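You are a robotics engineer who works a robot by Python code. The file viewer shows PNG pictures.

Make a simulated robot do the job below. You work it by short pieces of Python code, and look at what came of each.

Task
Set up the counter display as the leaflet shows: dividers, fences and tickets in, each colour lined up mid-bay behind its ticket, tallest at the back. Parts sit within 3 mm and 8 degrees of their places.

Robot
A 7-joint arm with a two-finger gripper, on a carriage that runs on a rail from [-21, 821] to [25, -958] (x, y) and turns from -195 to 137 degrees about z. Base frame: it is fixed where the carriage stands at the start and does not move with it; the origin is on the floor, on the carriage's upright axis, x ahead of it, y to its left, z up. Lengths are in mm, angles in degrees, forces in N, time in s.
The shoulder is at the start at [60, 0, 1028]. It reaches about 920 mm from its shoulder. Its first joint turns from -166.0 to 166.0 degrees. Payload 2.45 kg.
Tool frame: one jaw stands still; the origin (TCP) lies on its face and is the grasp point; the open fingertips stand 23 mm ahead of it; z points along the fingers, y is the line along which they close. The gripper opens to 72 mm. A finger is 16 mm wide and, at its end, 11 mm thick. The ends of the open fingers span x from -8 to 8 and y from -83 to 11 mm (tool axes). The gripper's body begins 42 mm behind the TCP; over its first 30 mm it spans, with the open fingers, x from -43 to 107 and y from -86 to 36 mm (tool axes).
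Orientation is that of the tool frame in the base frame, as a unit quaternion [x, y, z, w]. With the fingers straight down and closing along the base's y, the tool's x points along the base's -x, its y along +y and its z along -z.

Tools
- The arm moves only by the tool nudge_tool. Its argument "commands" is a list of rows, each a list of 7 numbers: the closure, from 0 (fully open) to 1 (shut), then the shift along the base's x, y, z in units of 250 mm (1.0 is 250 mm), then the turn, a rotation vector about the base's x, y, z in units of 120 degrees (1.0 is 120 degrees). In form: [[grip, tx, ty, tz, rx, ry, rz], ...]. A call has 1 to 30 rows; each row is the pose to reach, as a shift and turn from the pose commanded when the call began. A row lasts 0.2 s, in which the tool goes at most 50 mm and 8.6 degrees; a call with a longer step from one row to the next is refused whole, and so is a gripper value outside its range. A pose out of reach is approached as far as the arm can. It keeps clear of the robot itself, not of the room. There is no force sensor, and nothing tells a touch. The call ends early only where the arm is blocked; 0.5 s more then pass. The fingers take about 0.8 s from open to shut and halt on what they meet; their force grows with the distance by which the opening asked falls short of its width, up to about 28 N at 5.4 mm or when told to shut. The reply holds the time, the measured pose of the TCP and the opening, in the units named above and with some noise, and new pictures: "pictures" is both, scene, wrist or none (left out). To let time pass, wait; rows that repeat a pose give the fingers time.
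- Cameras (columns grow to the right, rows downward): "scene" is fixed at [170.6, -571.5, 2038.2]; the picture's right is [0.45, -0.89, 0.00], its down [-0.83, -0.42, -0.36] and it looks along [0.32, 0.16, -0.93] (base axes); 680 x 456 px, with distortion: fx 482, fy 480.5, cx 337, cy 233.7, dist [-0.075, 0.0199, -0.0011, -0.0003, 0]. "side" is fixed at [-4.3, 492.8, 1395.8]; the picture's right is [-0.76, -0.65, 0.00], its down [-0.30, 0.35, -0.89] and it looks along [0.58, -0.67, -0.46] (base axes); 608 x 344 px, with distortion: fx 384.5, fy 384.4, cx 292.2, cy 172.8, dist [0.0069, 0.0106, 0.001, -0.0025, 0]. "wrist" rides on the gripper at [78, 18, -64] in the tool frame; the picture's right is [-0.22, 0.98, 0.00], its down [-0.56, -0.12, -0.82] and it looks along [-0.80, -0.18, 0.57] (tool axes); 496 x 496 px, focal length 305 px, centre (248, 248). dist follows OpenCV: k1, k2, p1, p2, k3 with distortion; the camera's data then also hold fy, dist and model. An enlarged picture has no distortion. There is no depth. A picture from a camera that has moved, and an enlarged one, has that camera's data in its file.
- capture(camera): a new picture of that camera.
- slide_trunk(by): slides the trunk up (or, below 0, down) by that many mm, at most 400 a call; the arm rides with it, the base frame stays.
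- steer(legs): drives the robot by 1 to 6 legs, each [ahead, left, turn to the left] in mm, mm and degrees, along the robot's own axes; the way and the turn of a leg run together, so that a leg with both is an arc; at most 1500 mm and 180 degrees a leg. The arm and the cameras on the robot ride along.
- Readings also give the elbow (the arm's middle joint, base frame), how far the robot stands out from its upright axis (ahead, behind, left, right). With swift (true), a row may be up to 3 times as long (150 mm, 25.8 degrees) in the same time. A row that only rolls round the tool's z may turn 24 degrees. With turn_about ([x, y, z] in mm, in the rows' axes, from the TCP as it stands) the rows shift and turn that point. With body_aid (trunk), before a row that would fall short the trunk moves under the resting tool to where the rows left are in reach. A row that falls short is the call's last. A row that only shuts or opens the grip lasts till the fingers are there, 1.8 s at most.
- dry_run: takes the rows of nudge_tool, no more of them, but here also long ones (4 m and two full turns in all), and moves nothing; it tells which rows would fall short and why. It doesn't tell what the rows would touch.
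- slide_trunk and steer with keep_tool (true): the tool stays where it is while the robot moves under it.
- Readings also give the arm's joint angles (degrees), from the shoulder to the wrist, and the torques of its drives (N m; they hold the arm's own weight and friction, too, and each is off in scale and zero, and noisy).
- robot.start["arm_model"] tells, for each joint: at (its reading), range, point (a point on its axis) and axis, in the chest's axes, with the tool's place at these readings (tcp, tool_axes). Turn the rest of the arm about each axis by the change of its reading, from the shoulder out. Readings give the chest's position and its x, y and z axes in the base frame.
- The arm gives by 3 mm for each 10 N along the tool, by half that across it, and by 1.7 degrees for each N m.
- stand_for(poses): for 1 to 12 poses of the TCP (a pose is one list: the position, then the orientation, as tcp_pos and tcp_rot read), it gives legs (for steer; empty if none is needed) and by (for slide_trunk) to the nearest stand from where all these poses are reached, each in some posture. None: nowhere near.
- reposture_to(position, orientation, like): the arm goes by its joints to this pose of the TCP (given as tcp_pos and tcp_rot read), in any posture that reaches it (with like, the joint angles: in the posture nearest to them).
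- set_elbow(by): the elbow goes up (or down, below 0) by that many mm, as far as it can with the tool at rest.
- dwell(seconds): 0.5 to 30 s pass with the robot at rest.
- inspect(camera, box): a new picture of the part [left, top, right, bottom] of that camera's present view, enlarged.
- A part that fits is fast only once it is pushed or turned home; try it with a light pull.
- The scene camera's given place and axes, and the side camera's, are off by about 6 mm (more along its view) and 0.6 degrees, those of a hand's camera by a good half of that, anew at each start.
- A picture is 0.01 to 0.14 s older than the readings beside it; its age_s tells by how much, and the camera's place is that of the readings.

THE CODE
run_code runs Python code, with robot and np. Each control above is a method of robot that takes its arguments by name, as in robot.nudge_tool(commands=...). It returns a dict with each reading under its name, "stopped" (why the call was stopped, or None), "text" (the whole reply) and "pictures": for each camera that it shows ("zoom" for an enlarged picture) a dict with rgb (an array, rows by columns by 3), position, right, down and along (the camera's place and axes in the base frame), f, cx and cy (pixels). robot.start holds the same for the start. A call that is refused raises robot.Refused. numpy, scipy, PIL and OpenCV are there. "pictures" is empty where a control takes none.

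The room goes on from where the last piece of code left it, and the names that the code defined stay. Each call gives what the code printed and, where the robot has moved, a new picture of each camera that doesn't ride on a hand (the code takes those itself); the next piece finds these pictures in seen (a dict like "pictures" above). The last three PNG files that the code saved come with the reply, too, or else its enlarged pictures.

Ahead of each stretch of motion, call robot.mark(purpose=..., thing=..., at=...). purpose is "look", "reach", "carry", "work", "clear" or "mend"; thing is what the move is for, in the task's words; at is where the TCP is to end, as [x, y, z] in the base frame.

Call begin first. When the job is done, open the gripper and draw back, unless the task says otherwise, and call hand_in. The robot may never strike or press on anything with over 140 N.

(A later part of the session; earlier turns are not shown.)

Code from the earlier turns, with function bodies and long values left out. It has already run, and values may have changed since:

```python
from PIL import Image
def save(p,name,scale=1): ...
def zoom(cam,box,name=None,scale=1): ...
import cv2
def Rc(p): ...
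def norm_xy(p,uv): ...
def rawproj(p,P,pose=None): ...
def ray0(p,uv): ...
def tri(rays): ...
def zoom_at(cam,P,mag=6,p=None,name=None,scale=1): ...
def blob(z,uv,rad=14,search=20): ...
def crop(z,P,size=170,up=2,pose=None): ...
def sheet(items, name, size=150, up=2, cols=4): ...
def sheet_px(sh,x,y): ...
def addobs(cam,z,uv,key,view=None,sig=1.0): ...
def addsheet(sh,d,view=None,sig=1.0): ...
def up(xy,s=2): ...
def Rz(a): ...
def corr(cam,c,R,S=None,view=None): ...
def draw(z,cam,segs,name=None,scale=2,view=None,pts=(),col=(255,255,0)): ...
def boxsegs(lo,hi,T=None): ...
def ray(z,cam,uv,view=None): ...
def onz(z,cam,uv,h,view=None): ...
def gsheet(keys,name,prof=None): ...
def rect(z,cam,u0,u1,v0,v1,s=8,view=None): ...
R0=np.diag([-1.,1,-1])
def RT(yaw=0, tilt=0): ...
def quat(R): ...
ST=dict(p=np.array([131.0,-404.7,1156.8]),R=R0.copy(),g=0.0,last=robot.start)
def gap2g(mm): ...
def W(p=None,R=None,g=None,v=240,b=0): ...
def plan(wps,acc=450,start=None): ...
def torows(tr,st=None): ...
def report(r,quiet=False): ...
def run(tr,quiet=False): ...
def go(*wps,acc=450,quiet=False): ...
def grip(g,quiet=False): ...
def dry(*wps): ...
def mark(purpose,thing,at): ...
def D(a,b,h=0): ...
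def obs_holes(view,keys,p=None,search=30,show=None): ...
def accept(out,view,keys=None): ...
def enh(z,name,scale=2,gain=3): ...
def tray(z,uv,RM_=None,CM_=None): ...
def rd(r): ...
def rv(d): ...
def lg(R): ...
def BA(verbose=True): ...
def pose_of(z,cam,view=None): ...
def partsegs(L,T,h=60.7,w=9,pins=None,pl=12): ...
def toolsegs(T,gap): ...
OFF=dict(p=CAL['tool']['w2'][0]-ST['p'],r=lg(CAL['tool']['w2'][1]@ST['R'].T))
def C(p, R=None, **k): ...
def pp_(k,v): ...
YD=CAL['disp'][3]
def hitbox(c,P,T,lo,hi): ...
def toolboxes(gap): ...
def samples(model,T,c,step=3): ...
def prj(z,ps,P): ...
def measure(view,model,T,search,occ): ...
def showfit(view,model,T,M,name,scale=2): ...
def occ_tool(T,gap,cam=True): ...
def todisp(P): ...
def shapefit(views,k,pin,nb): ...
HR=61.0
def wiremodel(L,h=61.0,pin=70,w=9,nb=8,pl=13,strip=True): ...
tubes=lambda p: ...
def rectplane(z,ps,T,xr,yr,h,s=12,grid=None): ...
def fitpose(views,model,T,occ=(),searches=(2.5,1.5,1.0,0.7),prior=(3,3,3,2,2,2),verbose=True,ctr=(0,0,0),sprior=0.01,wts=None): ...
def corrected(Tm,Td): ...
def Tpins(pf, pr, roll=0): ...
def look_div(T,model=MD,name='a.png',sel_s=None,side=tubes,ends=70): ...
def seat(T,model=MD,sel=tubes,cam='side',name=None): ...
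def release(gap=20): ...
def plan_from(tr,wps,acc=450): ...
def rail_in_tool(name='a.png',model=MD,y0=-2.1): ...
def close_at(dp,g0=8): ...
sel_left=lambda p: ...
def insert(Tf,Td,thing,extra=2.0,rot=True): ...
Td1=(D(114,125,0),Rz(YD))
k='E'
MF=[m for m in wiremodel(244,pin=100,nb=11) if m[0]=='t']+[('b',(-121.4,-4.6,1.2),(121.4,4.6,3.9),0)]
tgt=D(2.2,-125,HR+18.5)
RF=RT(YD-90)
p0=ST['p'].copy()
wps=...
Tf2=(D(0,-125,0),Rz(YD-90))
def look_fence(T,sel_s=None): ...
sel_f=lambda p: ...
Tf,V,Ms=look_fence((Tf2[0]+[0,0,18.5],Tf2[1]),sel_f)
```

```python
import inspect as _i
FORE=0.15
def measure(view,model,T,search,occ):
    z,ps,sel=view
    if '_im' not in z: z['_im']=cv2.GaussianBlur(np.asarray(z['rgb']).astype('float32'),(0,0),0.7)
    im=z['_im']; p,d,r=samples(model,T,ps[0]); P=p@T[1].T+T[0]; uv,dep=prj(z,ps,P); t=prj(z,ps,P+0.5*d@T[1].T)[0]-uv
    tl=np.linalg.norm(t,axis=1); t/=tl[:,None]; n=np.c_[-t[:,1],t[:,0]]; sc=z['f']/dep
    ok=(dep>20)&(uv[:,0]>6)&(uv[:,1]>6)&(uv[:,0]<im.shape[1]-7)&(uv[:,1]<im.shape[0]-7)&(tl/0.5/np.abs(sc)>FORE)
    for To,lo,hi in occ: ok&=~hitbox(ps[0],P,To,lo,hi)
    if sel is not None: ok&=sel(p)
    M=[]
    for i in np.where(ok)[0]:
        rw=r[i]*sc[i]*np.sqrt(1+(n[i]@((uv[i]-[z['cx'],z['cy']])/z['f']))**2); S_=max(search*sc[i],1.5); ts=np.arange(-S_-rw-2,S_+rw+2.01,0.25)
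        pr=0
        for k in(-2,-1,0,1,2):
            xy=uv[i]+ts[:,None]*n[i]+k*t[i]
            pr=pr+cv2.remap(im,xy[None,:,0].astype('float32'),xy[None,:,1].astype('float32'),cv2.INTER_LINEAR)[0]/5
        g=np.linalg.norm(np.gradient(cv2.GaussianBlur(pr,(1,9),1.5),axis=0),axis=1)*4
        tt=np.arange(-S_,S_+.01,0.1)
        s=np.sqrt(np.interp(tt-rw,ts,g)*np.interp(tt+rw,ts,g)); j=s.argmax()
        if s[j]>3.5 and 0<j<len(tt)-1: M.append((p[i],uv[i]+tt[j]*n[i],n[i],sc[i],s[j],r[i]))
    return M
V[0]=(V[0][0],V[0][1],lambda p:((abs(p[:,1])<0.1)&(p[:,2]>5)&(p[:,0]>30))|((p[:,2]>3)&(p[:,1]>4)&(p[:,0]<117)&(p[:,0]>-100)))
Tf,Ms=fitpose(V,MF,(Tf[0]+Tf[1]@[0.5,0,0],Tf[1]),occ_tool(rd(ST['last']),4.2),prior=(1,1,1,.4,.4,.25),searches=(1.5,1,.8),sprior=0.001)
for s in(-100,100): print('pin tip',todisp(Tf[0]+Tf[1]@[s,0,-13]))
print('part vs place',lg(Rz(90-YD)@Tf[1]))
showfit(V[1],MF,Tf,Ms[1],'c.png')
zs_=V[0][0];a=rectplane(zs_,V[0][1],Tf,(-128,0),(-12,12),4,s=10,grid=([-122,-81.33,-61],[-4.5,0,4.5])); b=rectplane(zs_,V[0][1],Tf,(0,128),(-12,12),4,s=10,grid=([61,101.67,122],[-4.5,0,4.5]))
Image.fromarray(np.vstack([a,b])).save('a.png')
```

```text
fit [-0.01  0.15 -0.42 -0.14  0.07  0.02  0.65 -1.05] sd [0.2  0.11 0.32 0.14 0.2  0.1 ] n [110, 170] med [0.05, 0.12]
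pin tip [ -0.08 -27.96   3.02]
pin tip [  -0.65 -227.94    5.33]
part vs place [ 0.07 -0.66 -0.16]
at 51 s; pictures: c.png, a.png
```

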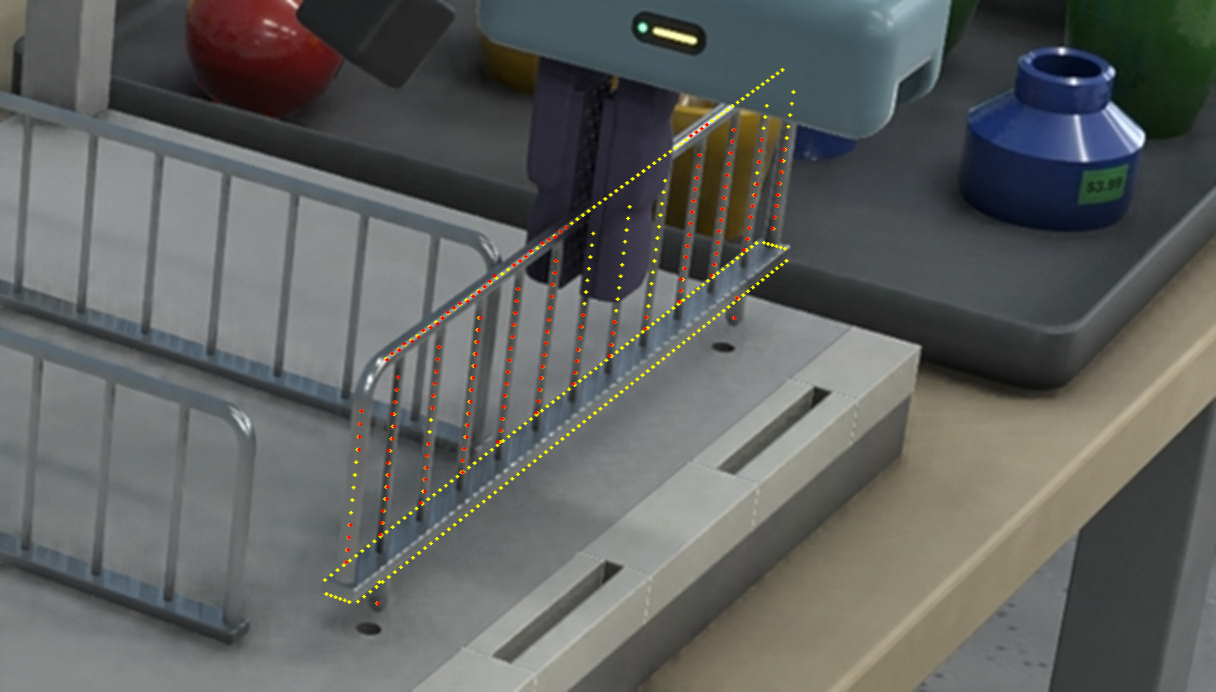

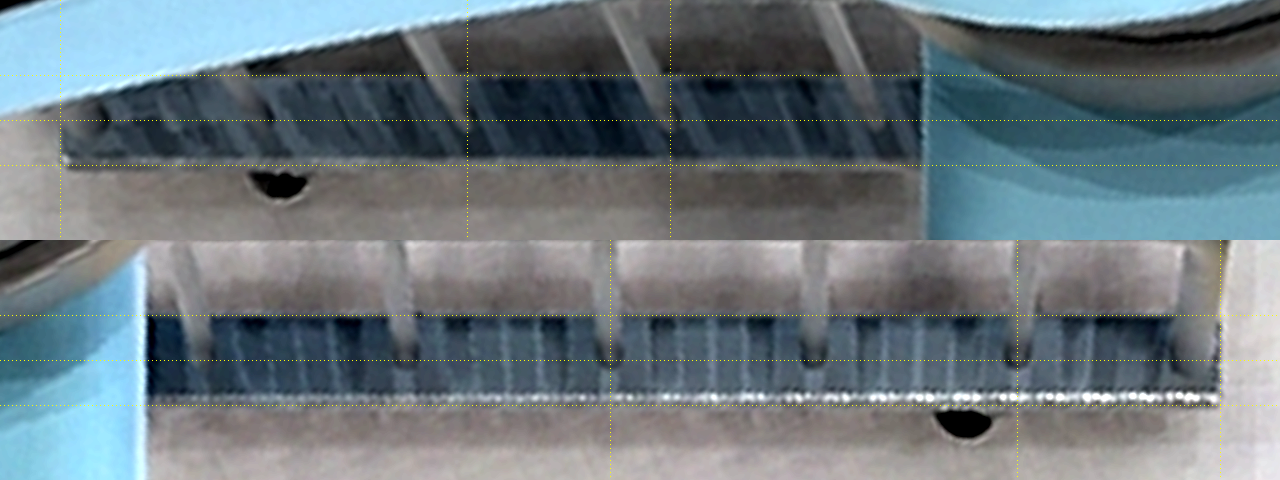

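```python
Tm=(Tf[0]+Rz(YD)@[0.25,0,0],Tf[1]@rv([0,0.2,0.05]))
p,R=corrected(Tm,(Tf2[0]+[0,0,15.5],Tf2[1]))
mark('carry','fence',p)
r=go(W(p,R,v=20))
sel_fs=V[0][2]
def look_fence(T,sel_s=None,side=tubes):
    zs_=zoom_at('scene',T[0]+[0,0,10],mag=5.2); zd_=zoom_at('side',T[0]+[0,0,20],mag=6)
    V=[(zs_,pose_of(zs_,'scene'),sel_s),(zd_,pose_of(zd_,'side'),side)]
    Tf,Ms=fitpose(V,MF,T,occ_tool(rd(ST['last']),4.2),prior=(1,1,1,.4,.4,.25),searches=(2.5,1.5,1,.8),sprior=0.001)
    for s in(-100,100): print('pin tip',todisp(Tf[0]+Tf[1]@[s,0,-13]))
    print('part vs place',lg(Rz(90-YD)@Tf[1]), 'tool reading',todisp(rd(ST['last'])[0]),lg(Rz(90-YD)@rd(ST['last'])[1]@R0.T))
    showfit(V[0],MF,Tf,Ms[0],'b.png');showfit(V[1],MF,Tf,Ms[1],'c.png')
    a=rectplane(zs_,V[0][1],Tf,(-128,0),(-12,12),4,s=10,grid=([-122,-81.33,-61],[-4.5,0,4.5])); b=rectplane(zs_,V[0][1],Tf,(0,128),(-12,12),4,s=10,grid=([61,101.67,122],[-4.5,0,4.5]))
    Image.fromarray(np.vstack([a,b])).save('a.png')
    return Tf,V,Ms
Tf,V,Ms=look_fence((Tf2[0]+[0,0,15.5],Tf2[1]),sel_fs)
```

```text
t 51.6 cmd [ 456.8  -499.4   912.07] err [ 0.   -0.2   0.43] rot [-0.17  0.16 -0.27] gap 4.4 stop None 
  q [25.4, 40.0, -21.3, 103.0, 8.3, 47.9, 18.1] tau [0.02, -23.96, -2.62, -6.17, 0.12, 0.0, -0.07] elbow [318.2, -302.4, 1315.4]
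fit [ -1.3   -0.54   1.53   1.64  -1.87  -0.57   0.42 -13.01] sd [0.25 0.13 0.52 0.19 0.35 0.14] n [82, 112] med [0.11, 0.12]
pin tip [  0.88 -24.18   0.79]
pin tip [  -1.21 -224.07    7.28]
part vs place [ 1.64 -1.87 -0.57] tool reading [   2.8  -123.11   78.28] [-0.24  0.25 -0.26]
at 52 s; pictures: scene, side, b.png, c.png, a.png
```

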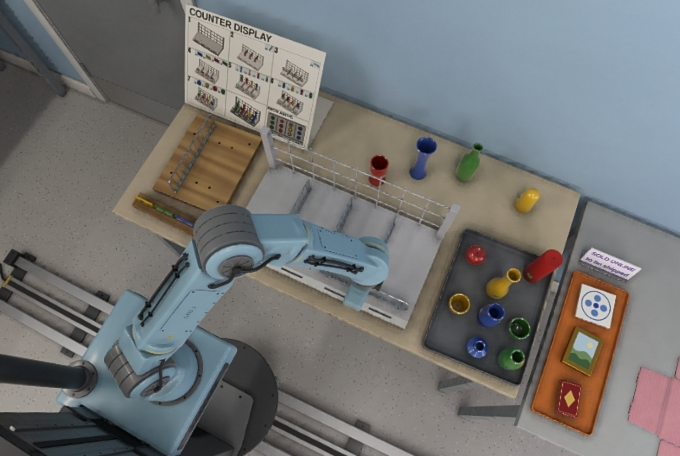

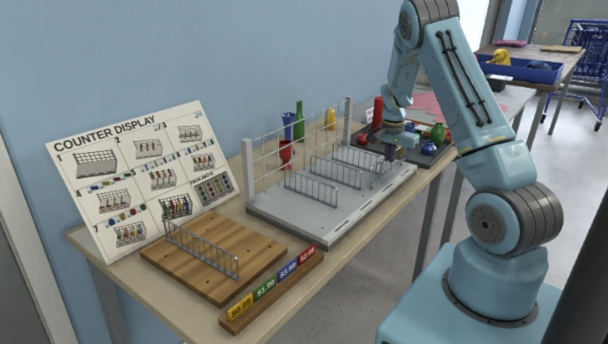

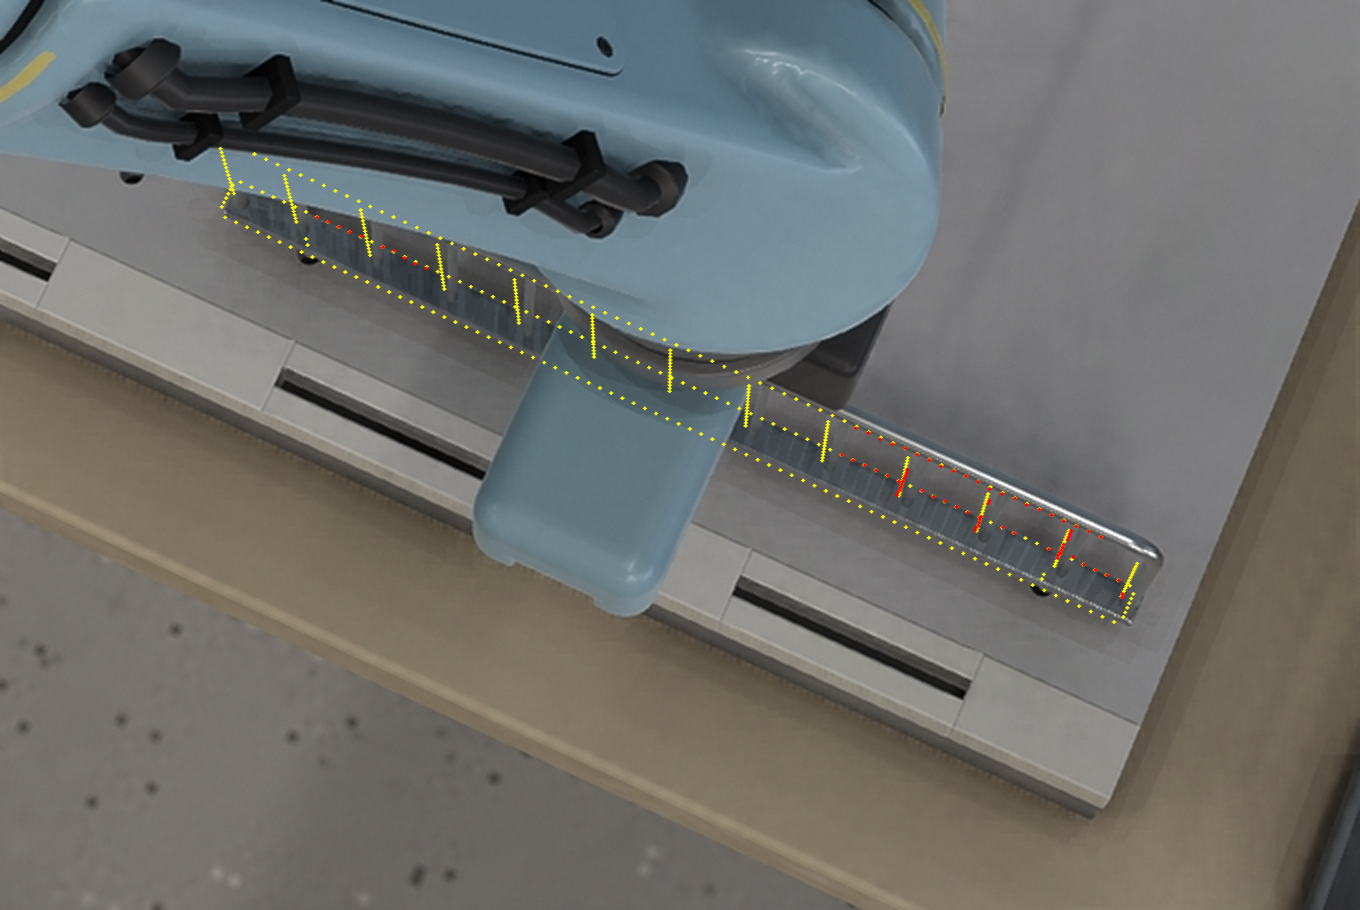

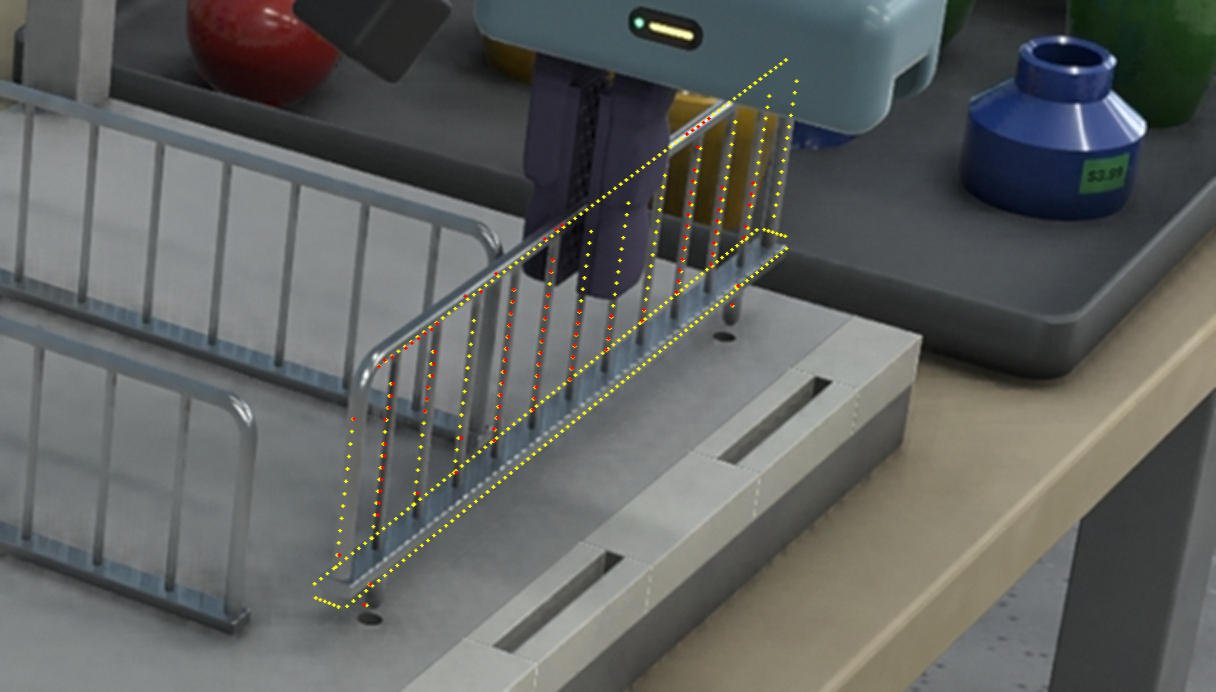

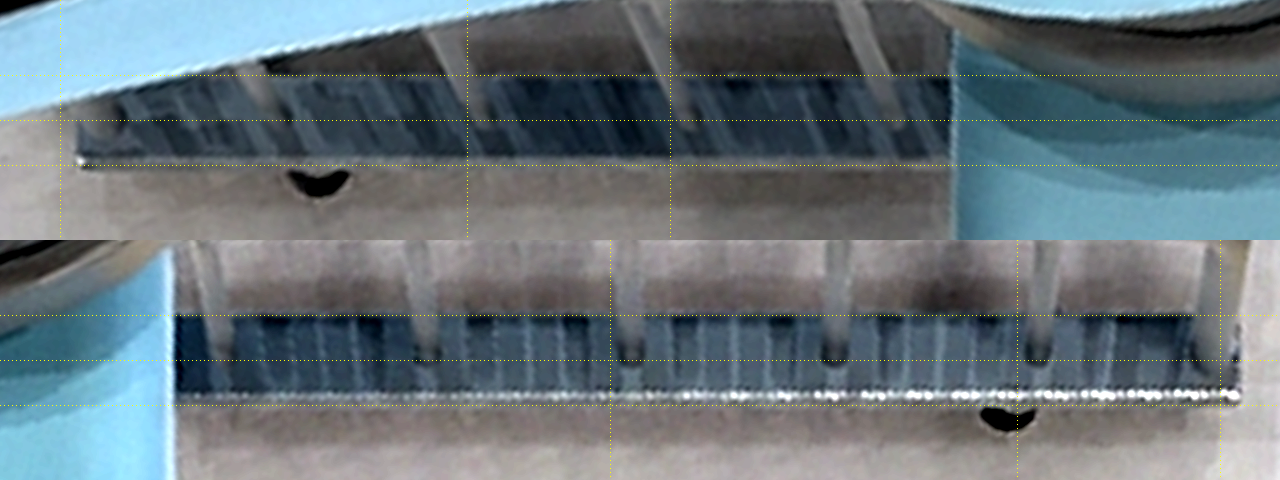

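```python
def bestfit(V,model,T,occ,span=(1.5,1.5,1.5),prior=(1,1,1,.4,.4,.25),**kw):
    best=None
    import itertools
    starts=[np.zeros(3)]+[np.array(s)*span for s in itertools.product((-1,1),repeat=3)]
    for s in starts:
        Tf,Ms=fitpose(V,model,(T[0]+T[1]@s,T[1]),occ,prior=prior,searches=(1.2,1.0,.7),sprior=0.0005,verbose=False,**kw)
        sc=0
        for v,M in zip(V,Ms):
            if not M: continue
            a=[np.array([m[k] for m in M]) for k in range(6)]
            e=((prj(v[0],v[1],a[0]@Tf[1].T+Tf[0])[0]-a[1])*a[2]).sum(1)/a[3]; sc+=(np.minimum(a[4],25)*np.exp(-(e/.3)**2)).sum()
        if best is None or sc>best[0]: best=(sc,Tf,Ms)
    print('score',round(best[0]),[len(M) for M in best[2]]); return best[1],best[2]
def look_fence(T,sel_s=None,side=tubes):
    zs_=zoom_at('scene',T[0]+[0,0,10],mag=5.2); zd_=zoom_at('side',T[0]+[0,0,20],mag=6)
    V=[(zs_,pose_of(zs_,'scene'),sel_s),(zd_,pose_of(zd_,'side'),side)]
    Tf,Ms=bestfit(V,MF,T,occ_tool(rd(ST['last']),4.2))
    for s in(-100,100): print('pin tip',todisp(Tf[0]+Tf[1]@[s,0,-13]))
    print('part vs place',lg(Rz(90-YD)@Tf[1]), 'tool reading',todisp(rd(ST['last'])[0]),lg(Rz(90-YD)@rd(ST['last'])[1]@R0.T))
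    showfit(V[0],MF,Tf,Ms[0],'b.png');showfit(V[1],MF,Tf,Ms[1],'c.png')
    a=rectplane(zs_,V[0][1],Tf,(-128,0),(-12,12),4,s=10,grid=([-122,-81.33,-61],[-4.5,0,4.5])); b=rectplane(zs_,V[0][1],Tf,(0,128),(-12,12),4,s=10,grid=([61,101.67,122],[-4.5,0,4.5]))
    Image.fromarray(np.vstack([a,b])).save('a.png')
    return Tf,V,Ms
Tf,V,Ms=look_fence((D(0,-125.5,16),Tf2[1]),sel_fs)
```

```text
score 2982 [95, 173]
pin tip [ -0.08 -25.76   1.86]
pin tip [  -0.46 -225.76    2.7 ]
part vs place [-0.11 -0.24 -0.11] tool reading [   2.8  -123.11   78.28] [-0.24  0.25 -0.26]
at 52 s; pictures: b.png, c.png, a.png
```

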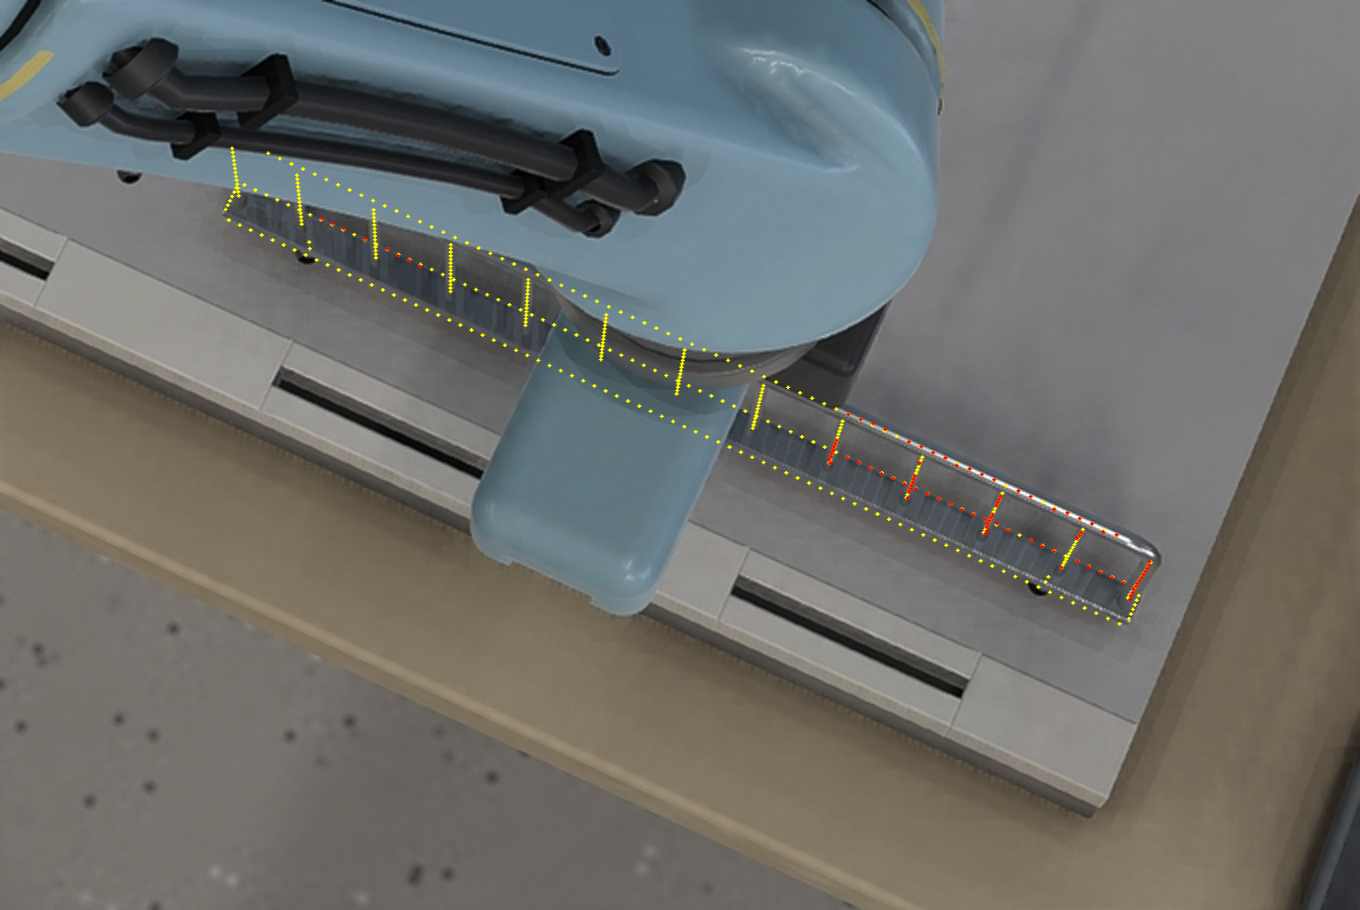

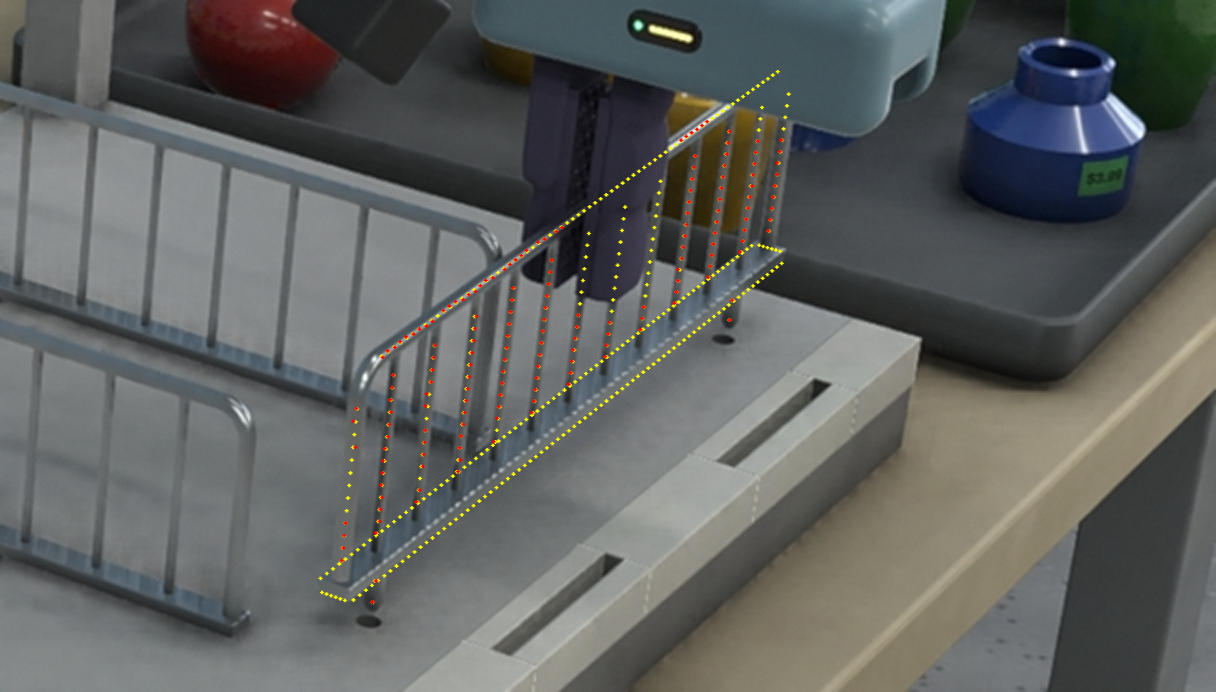

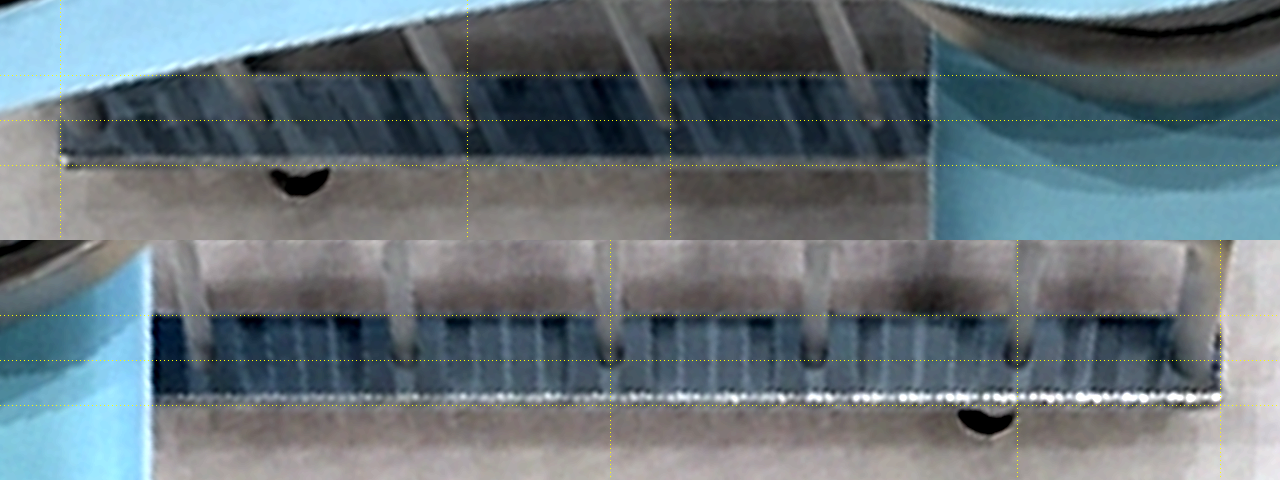

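```python
r=insert(Tf,Tf2,'fence',rot=False)
Tf,V,Ms=look_fence((Tf2[0]+[0,0,-1],Tf2[1]),sel_fs)
```

```text
t 52.7 cmd [ 457.04 -498.63  893.89] err [-0.44 -0.67  1.01] rot [-0.17  0.16 -0.27] gap 4.4 stop None 
  q [25.8, 41.6, -20.5, 103.4, 9.8, 45.6, 18.1] tau [-0.56, -22.04, -1.9, -4.89, -0.02, 0.17, -0.18] elbow [326.0, -308.4, 1305.6]
score 3261 [79, 175]
pin tip [  0.38 -24.5  -17.25]
pin tip [   0.17 -224.49  -15.43]
part vs place [ 0.61 -0.52 -0.06] tool reading [   2.61 -122.81   60.68] [-0.24  0.25 -0.26]
at 53 s; pictures: scene, side, b.png, c.png, a.png
```

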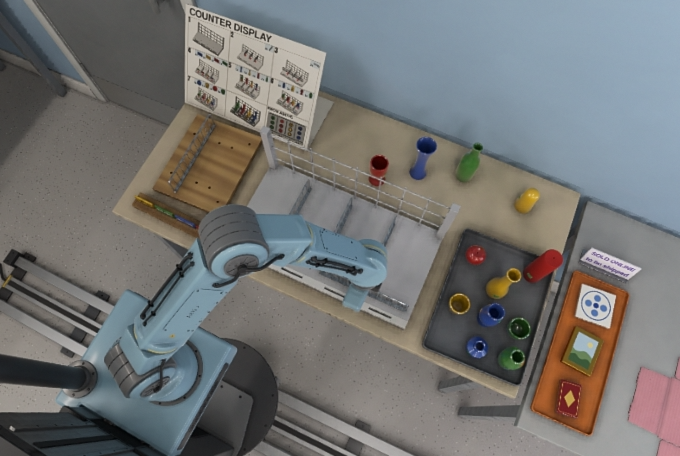

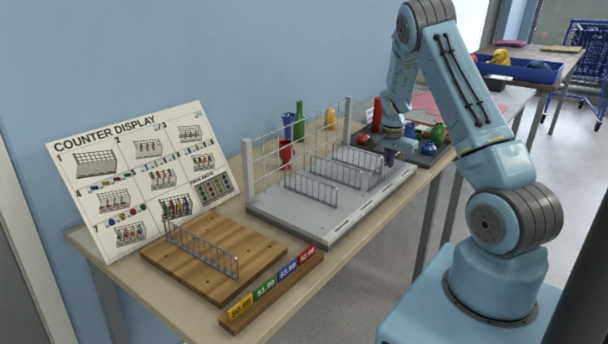

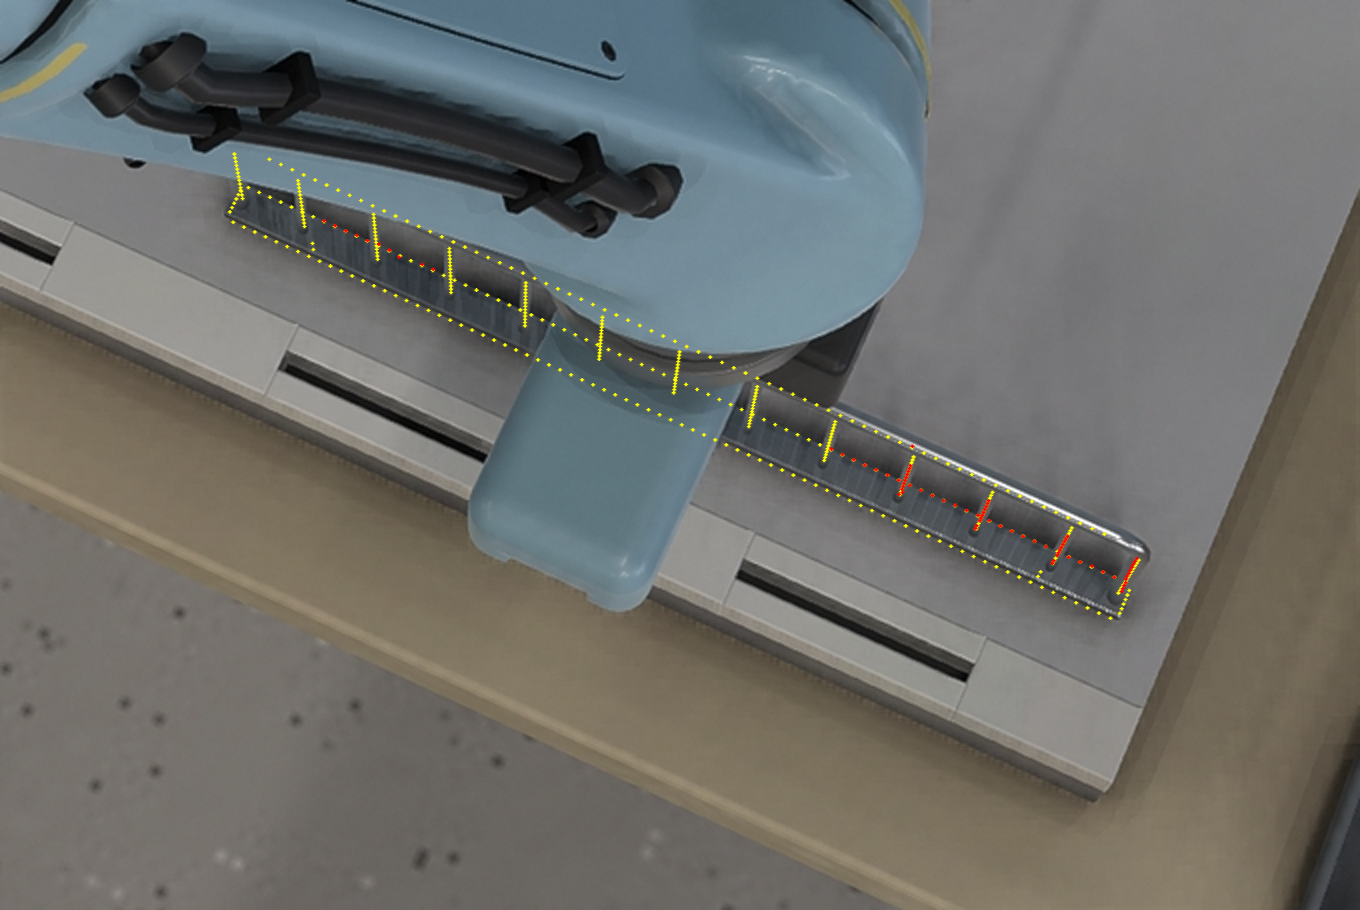

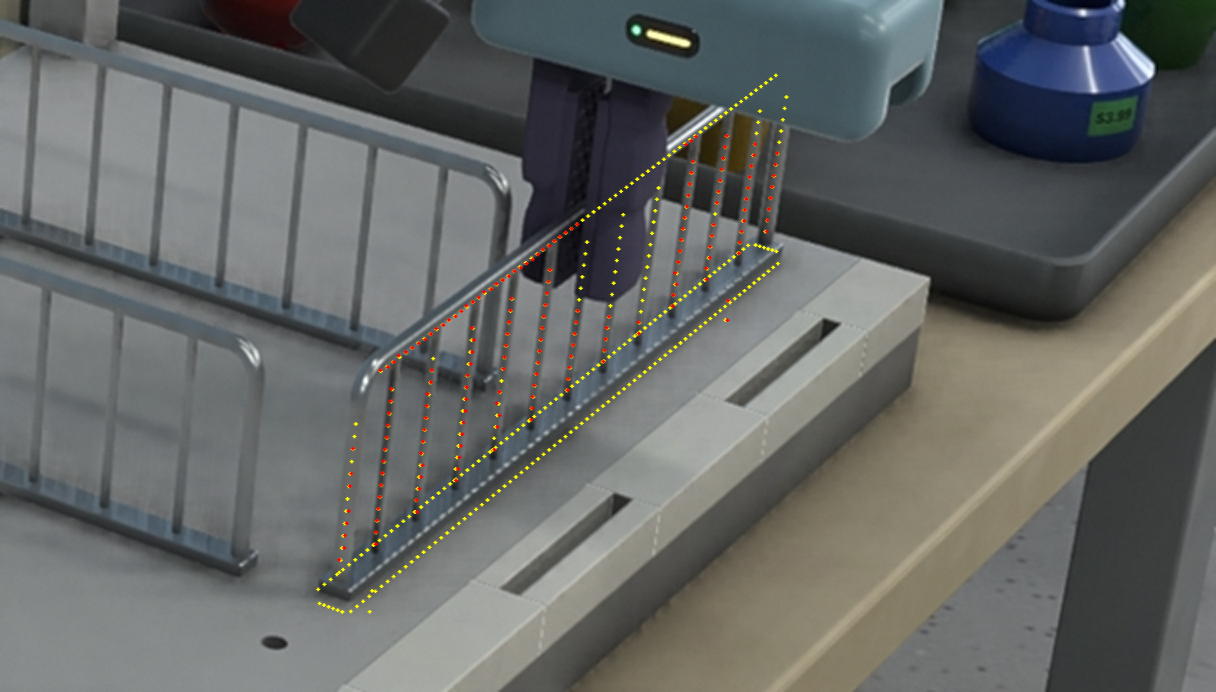

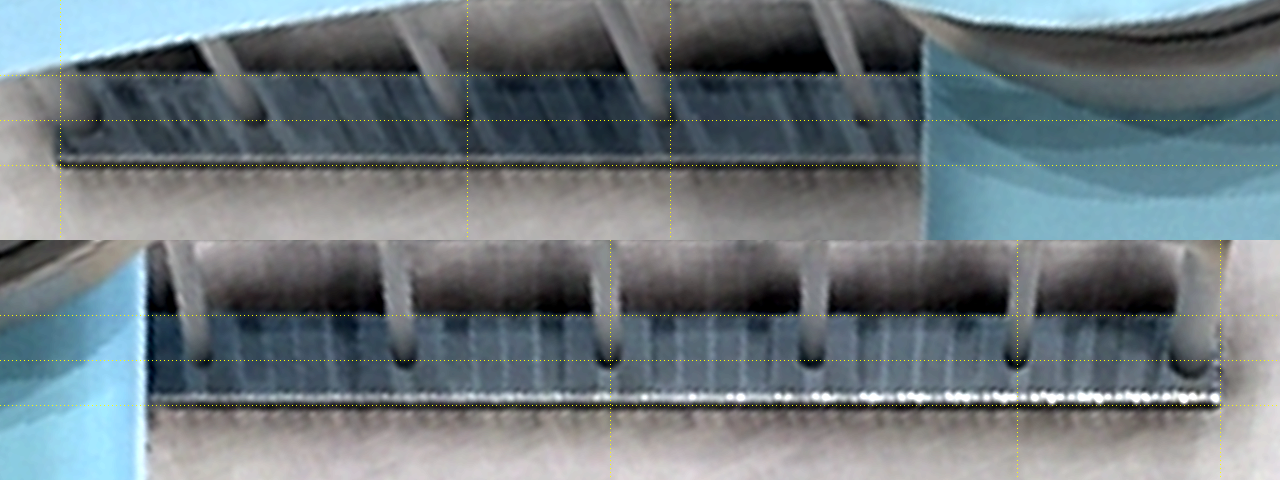

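```python
mark('clear','fence',ST['p']+[2,0,60])
r=grip(gap2g(18),quiet=True)
OFF['p']=np.array([-0.3,-0.2,-0.5]); OFF['r']=np.array([-0.08,0.0,-0.05])
p0=ST['p'].copy(); k='B'
mark('reach','fence',pp_(k,(0,2.1,HR)))
r=go(W(p0+[1.8,0,10],v=60,b=4),W(p0+[1.8,0,66],b=25),W([545,-60,962],RT(-8),b=60),C(pp_(k,(0,5.5,HR+62)),RT(3.97),g=gap2g(22),b=22),C(pp_(k,(0,4.5,HR+3)),g=gap2g(17),v=110,b=2),C(pp_(k,(0,2.6,HR)),g=gap2g(12),v=30))
Tw=rail_in_tool(model=MF)
zf=zoom_at('scene',D(0,-125,10),mag=5.2,name='b.png',scale=1.6)
```

```text
t 58.2 cmd [599.92 107.7  878.75] err [-0.32  1.    0.25] rot [-0.19 -0.23 -0.12] gap 12.0 stop None 
  q [-26.5, 50.9, 1.4, 82.1, -16.2, 54.6, 10.2] tau [0.61, -28.87, 0.37, -6.75, 0.02, -0.09, -0.1] elbow [368.5, -19.4, 1254.1]
fit [ 0.24 -0.83  0.02  0.03  0.    0.   -0.  ] sd [0.37 0.2  0.47 0.24 0.05 0.1 ] n [53] med [0.08]
rail centre in tool [-0.24 -2.93 -0.02] foot [-0.24 -2.9  60.98]
at 58 s; pictures: scene, side, a.png, b.png
```

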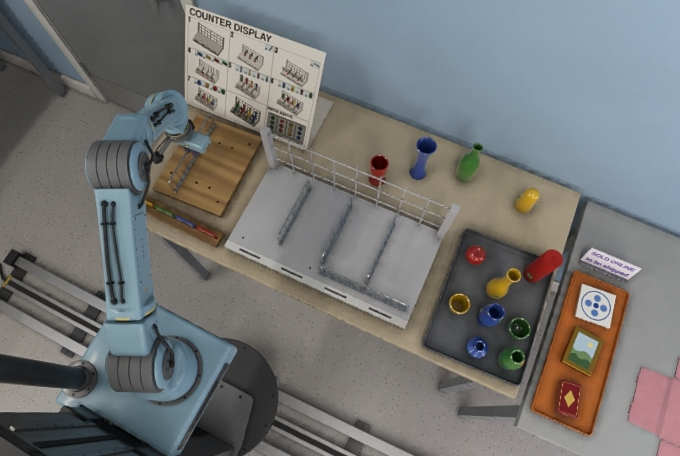

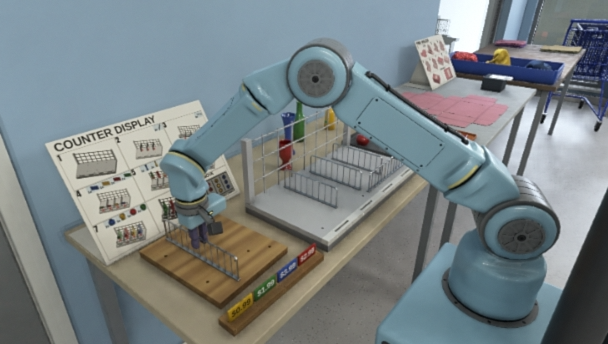

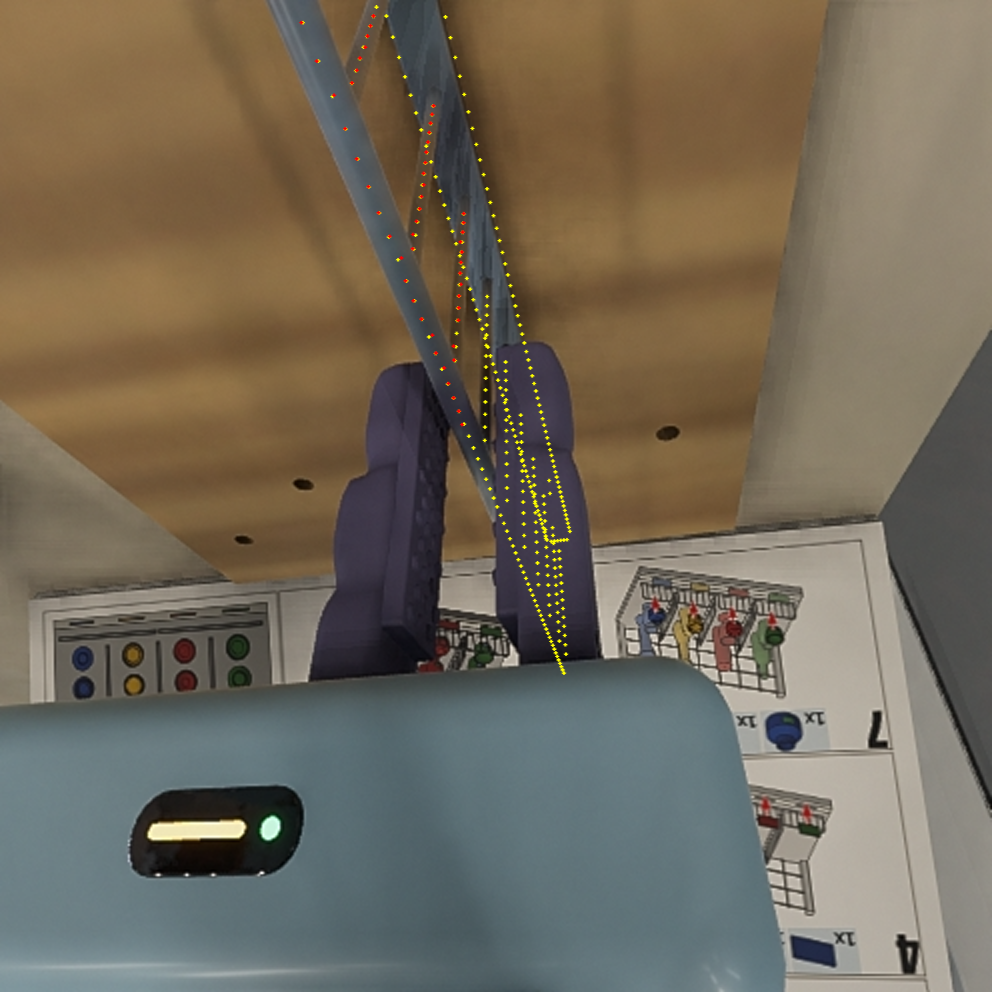

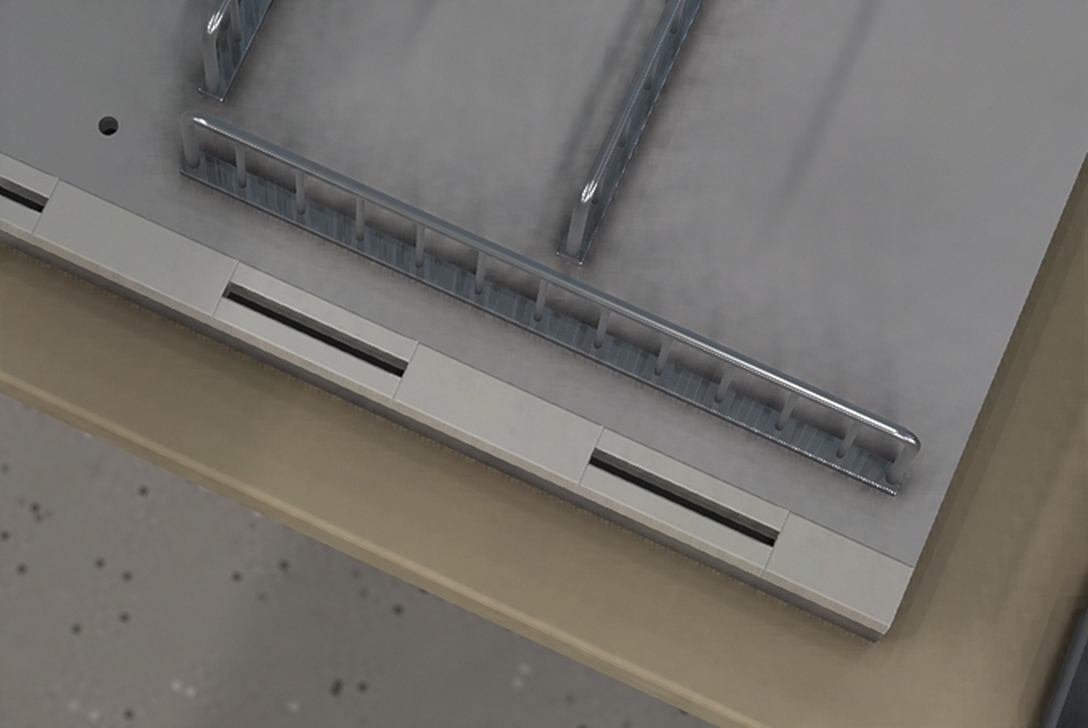

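```python
SLZ=[zoom_at('scene',D(-32,b,0),mag=6) for b in(125,-125)]
r=close_at(Rz(4)@[0.2,-0.7,0])
OFF['p']=np.array([-0.4,-1.2,-0.6]); OFF['r']=np.array([-0.2,0.0,-0.05])
tgt=D(2.2,125,HR+17.5)
mark('carry','fence',tgt)
p0=ST['p'].copy()
wps=[W(p0+[0,0,16],v=50),W([p0[0]-4,p0[1],975],b=25),W([490,20,985],RT(-22),b=50),C(D(-10,165,HR+85),RF,b=30),C(D(-3,133,HR+45),RF,v=150,b=12),C(tgt,RF,v=80)]
r=go(*wps)
Tf1=(D(0,125,0),Rz(YD-90))
Tf,V,Ms=look_fence((Tf1[0]+[0,0,17.5],Tf1[1]),sel_fs)
```

```text
t 58.9 cmd [600.17 107.01 878.75] err [-0.97 -0.41 -0.45] rot [-0.19 -0.23 -0.12] gap 4.4 stop None 
  q [-26.4, 50.9, 1.4, 82.2, -16.2, 54.6, 10.1] tau [-0.18, -27.95, 0.08, -7.04, -0.05, 0.11, -0.1] elbow [366.6, -16.8, 1254.5]
t 63.5 cmd [ 449.85 -250.4   913.32] err [-0.95  1.3   0.48] rot [-0.04 -0.16 -0.15] gap 4.4 stop None 
  q [-4.3, 28.4, -20.3, 127.6, 13.7, 31.2, 47.4] tau [0.72, -18.84, -1.22, -4.35, 0.12, 0.0, -0.1] elbow [289.8, -162.1, 1367.5]
score 2872 [120, 163]
pin tip [ -2.26 226.49   5.36]
pin tip [-2.05 26.49  4.8 ]
part vs place [0.04 0.16 0.06] tool reading [  1.72 127.51  79.58] [ 0.16  0.16 -0.1 ]
at 63 s; pictures: scene, side, b.png, c.png, a.png
```

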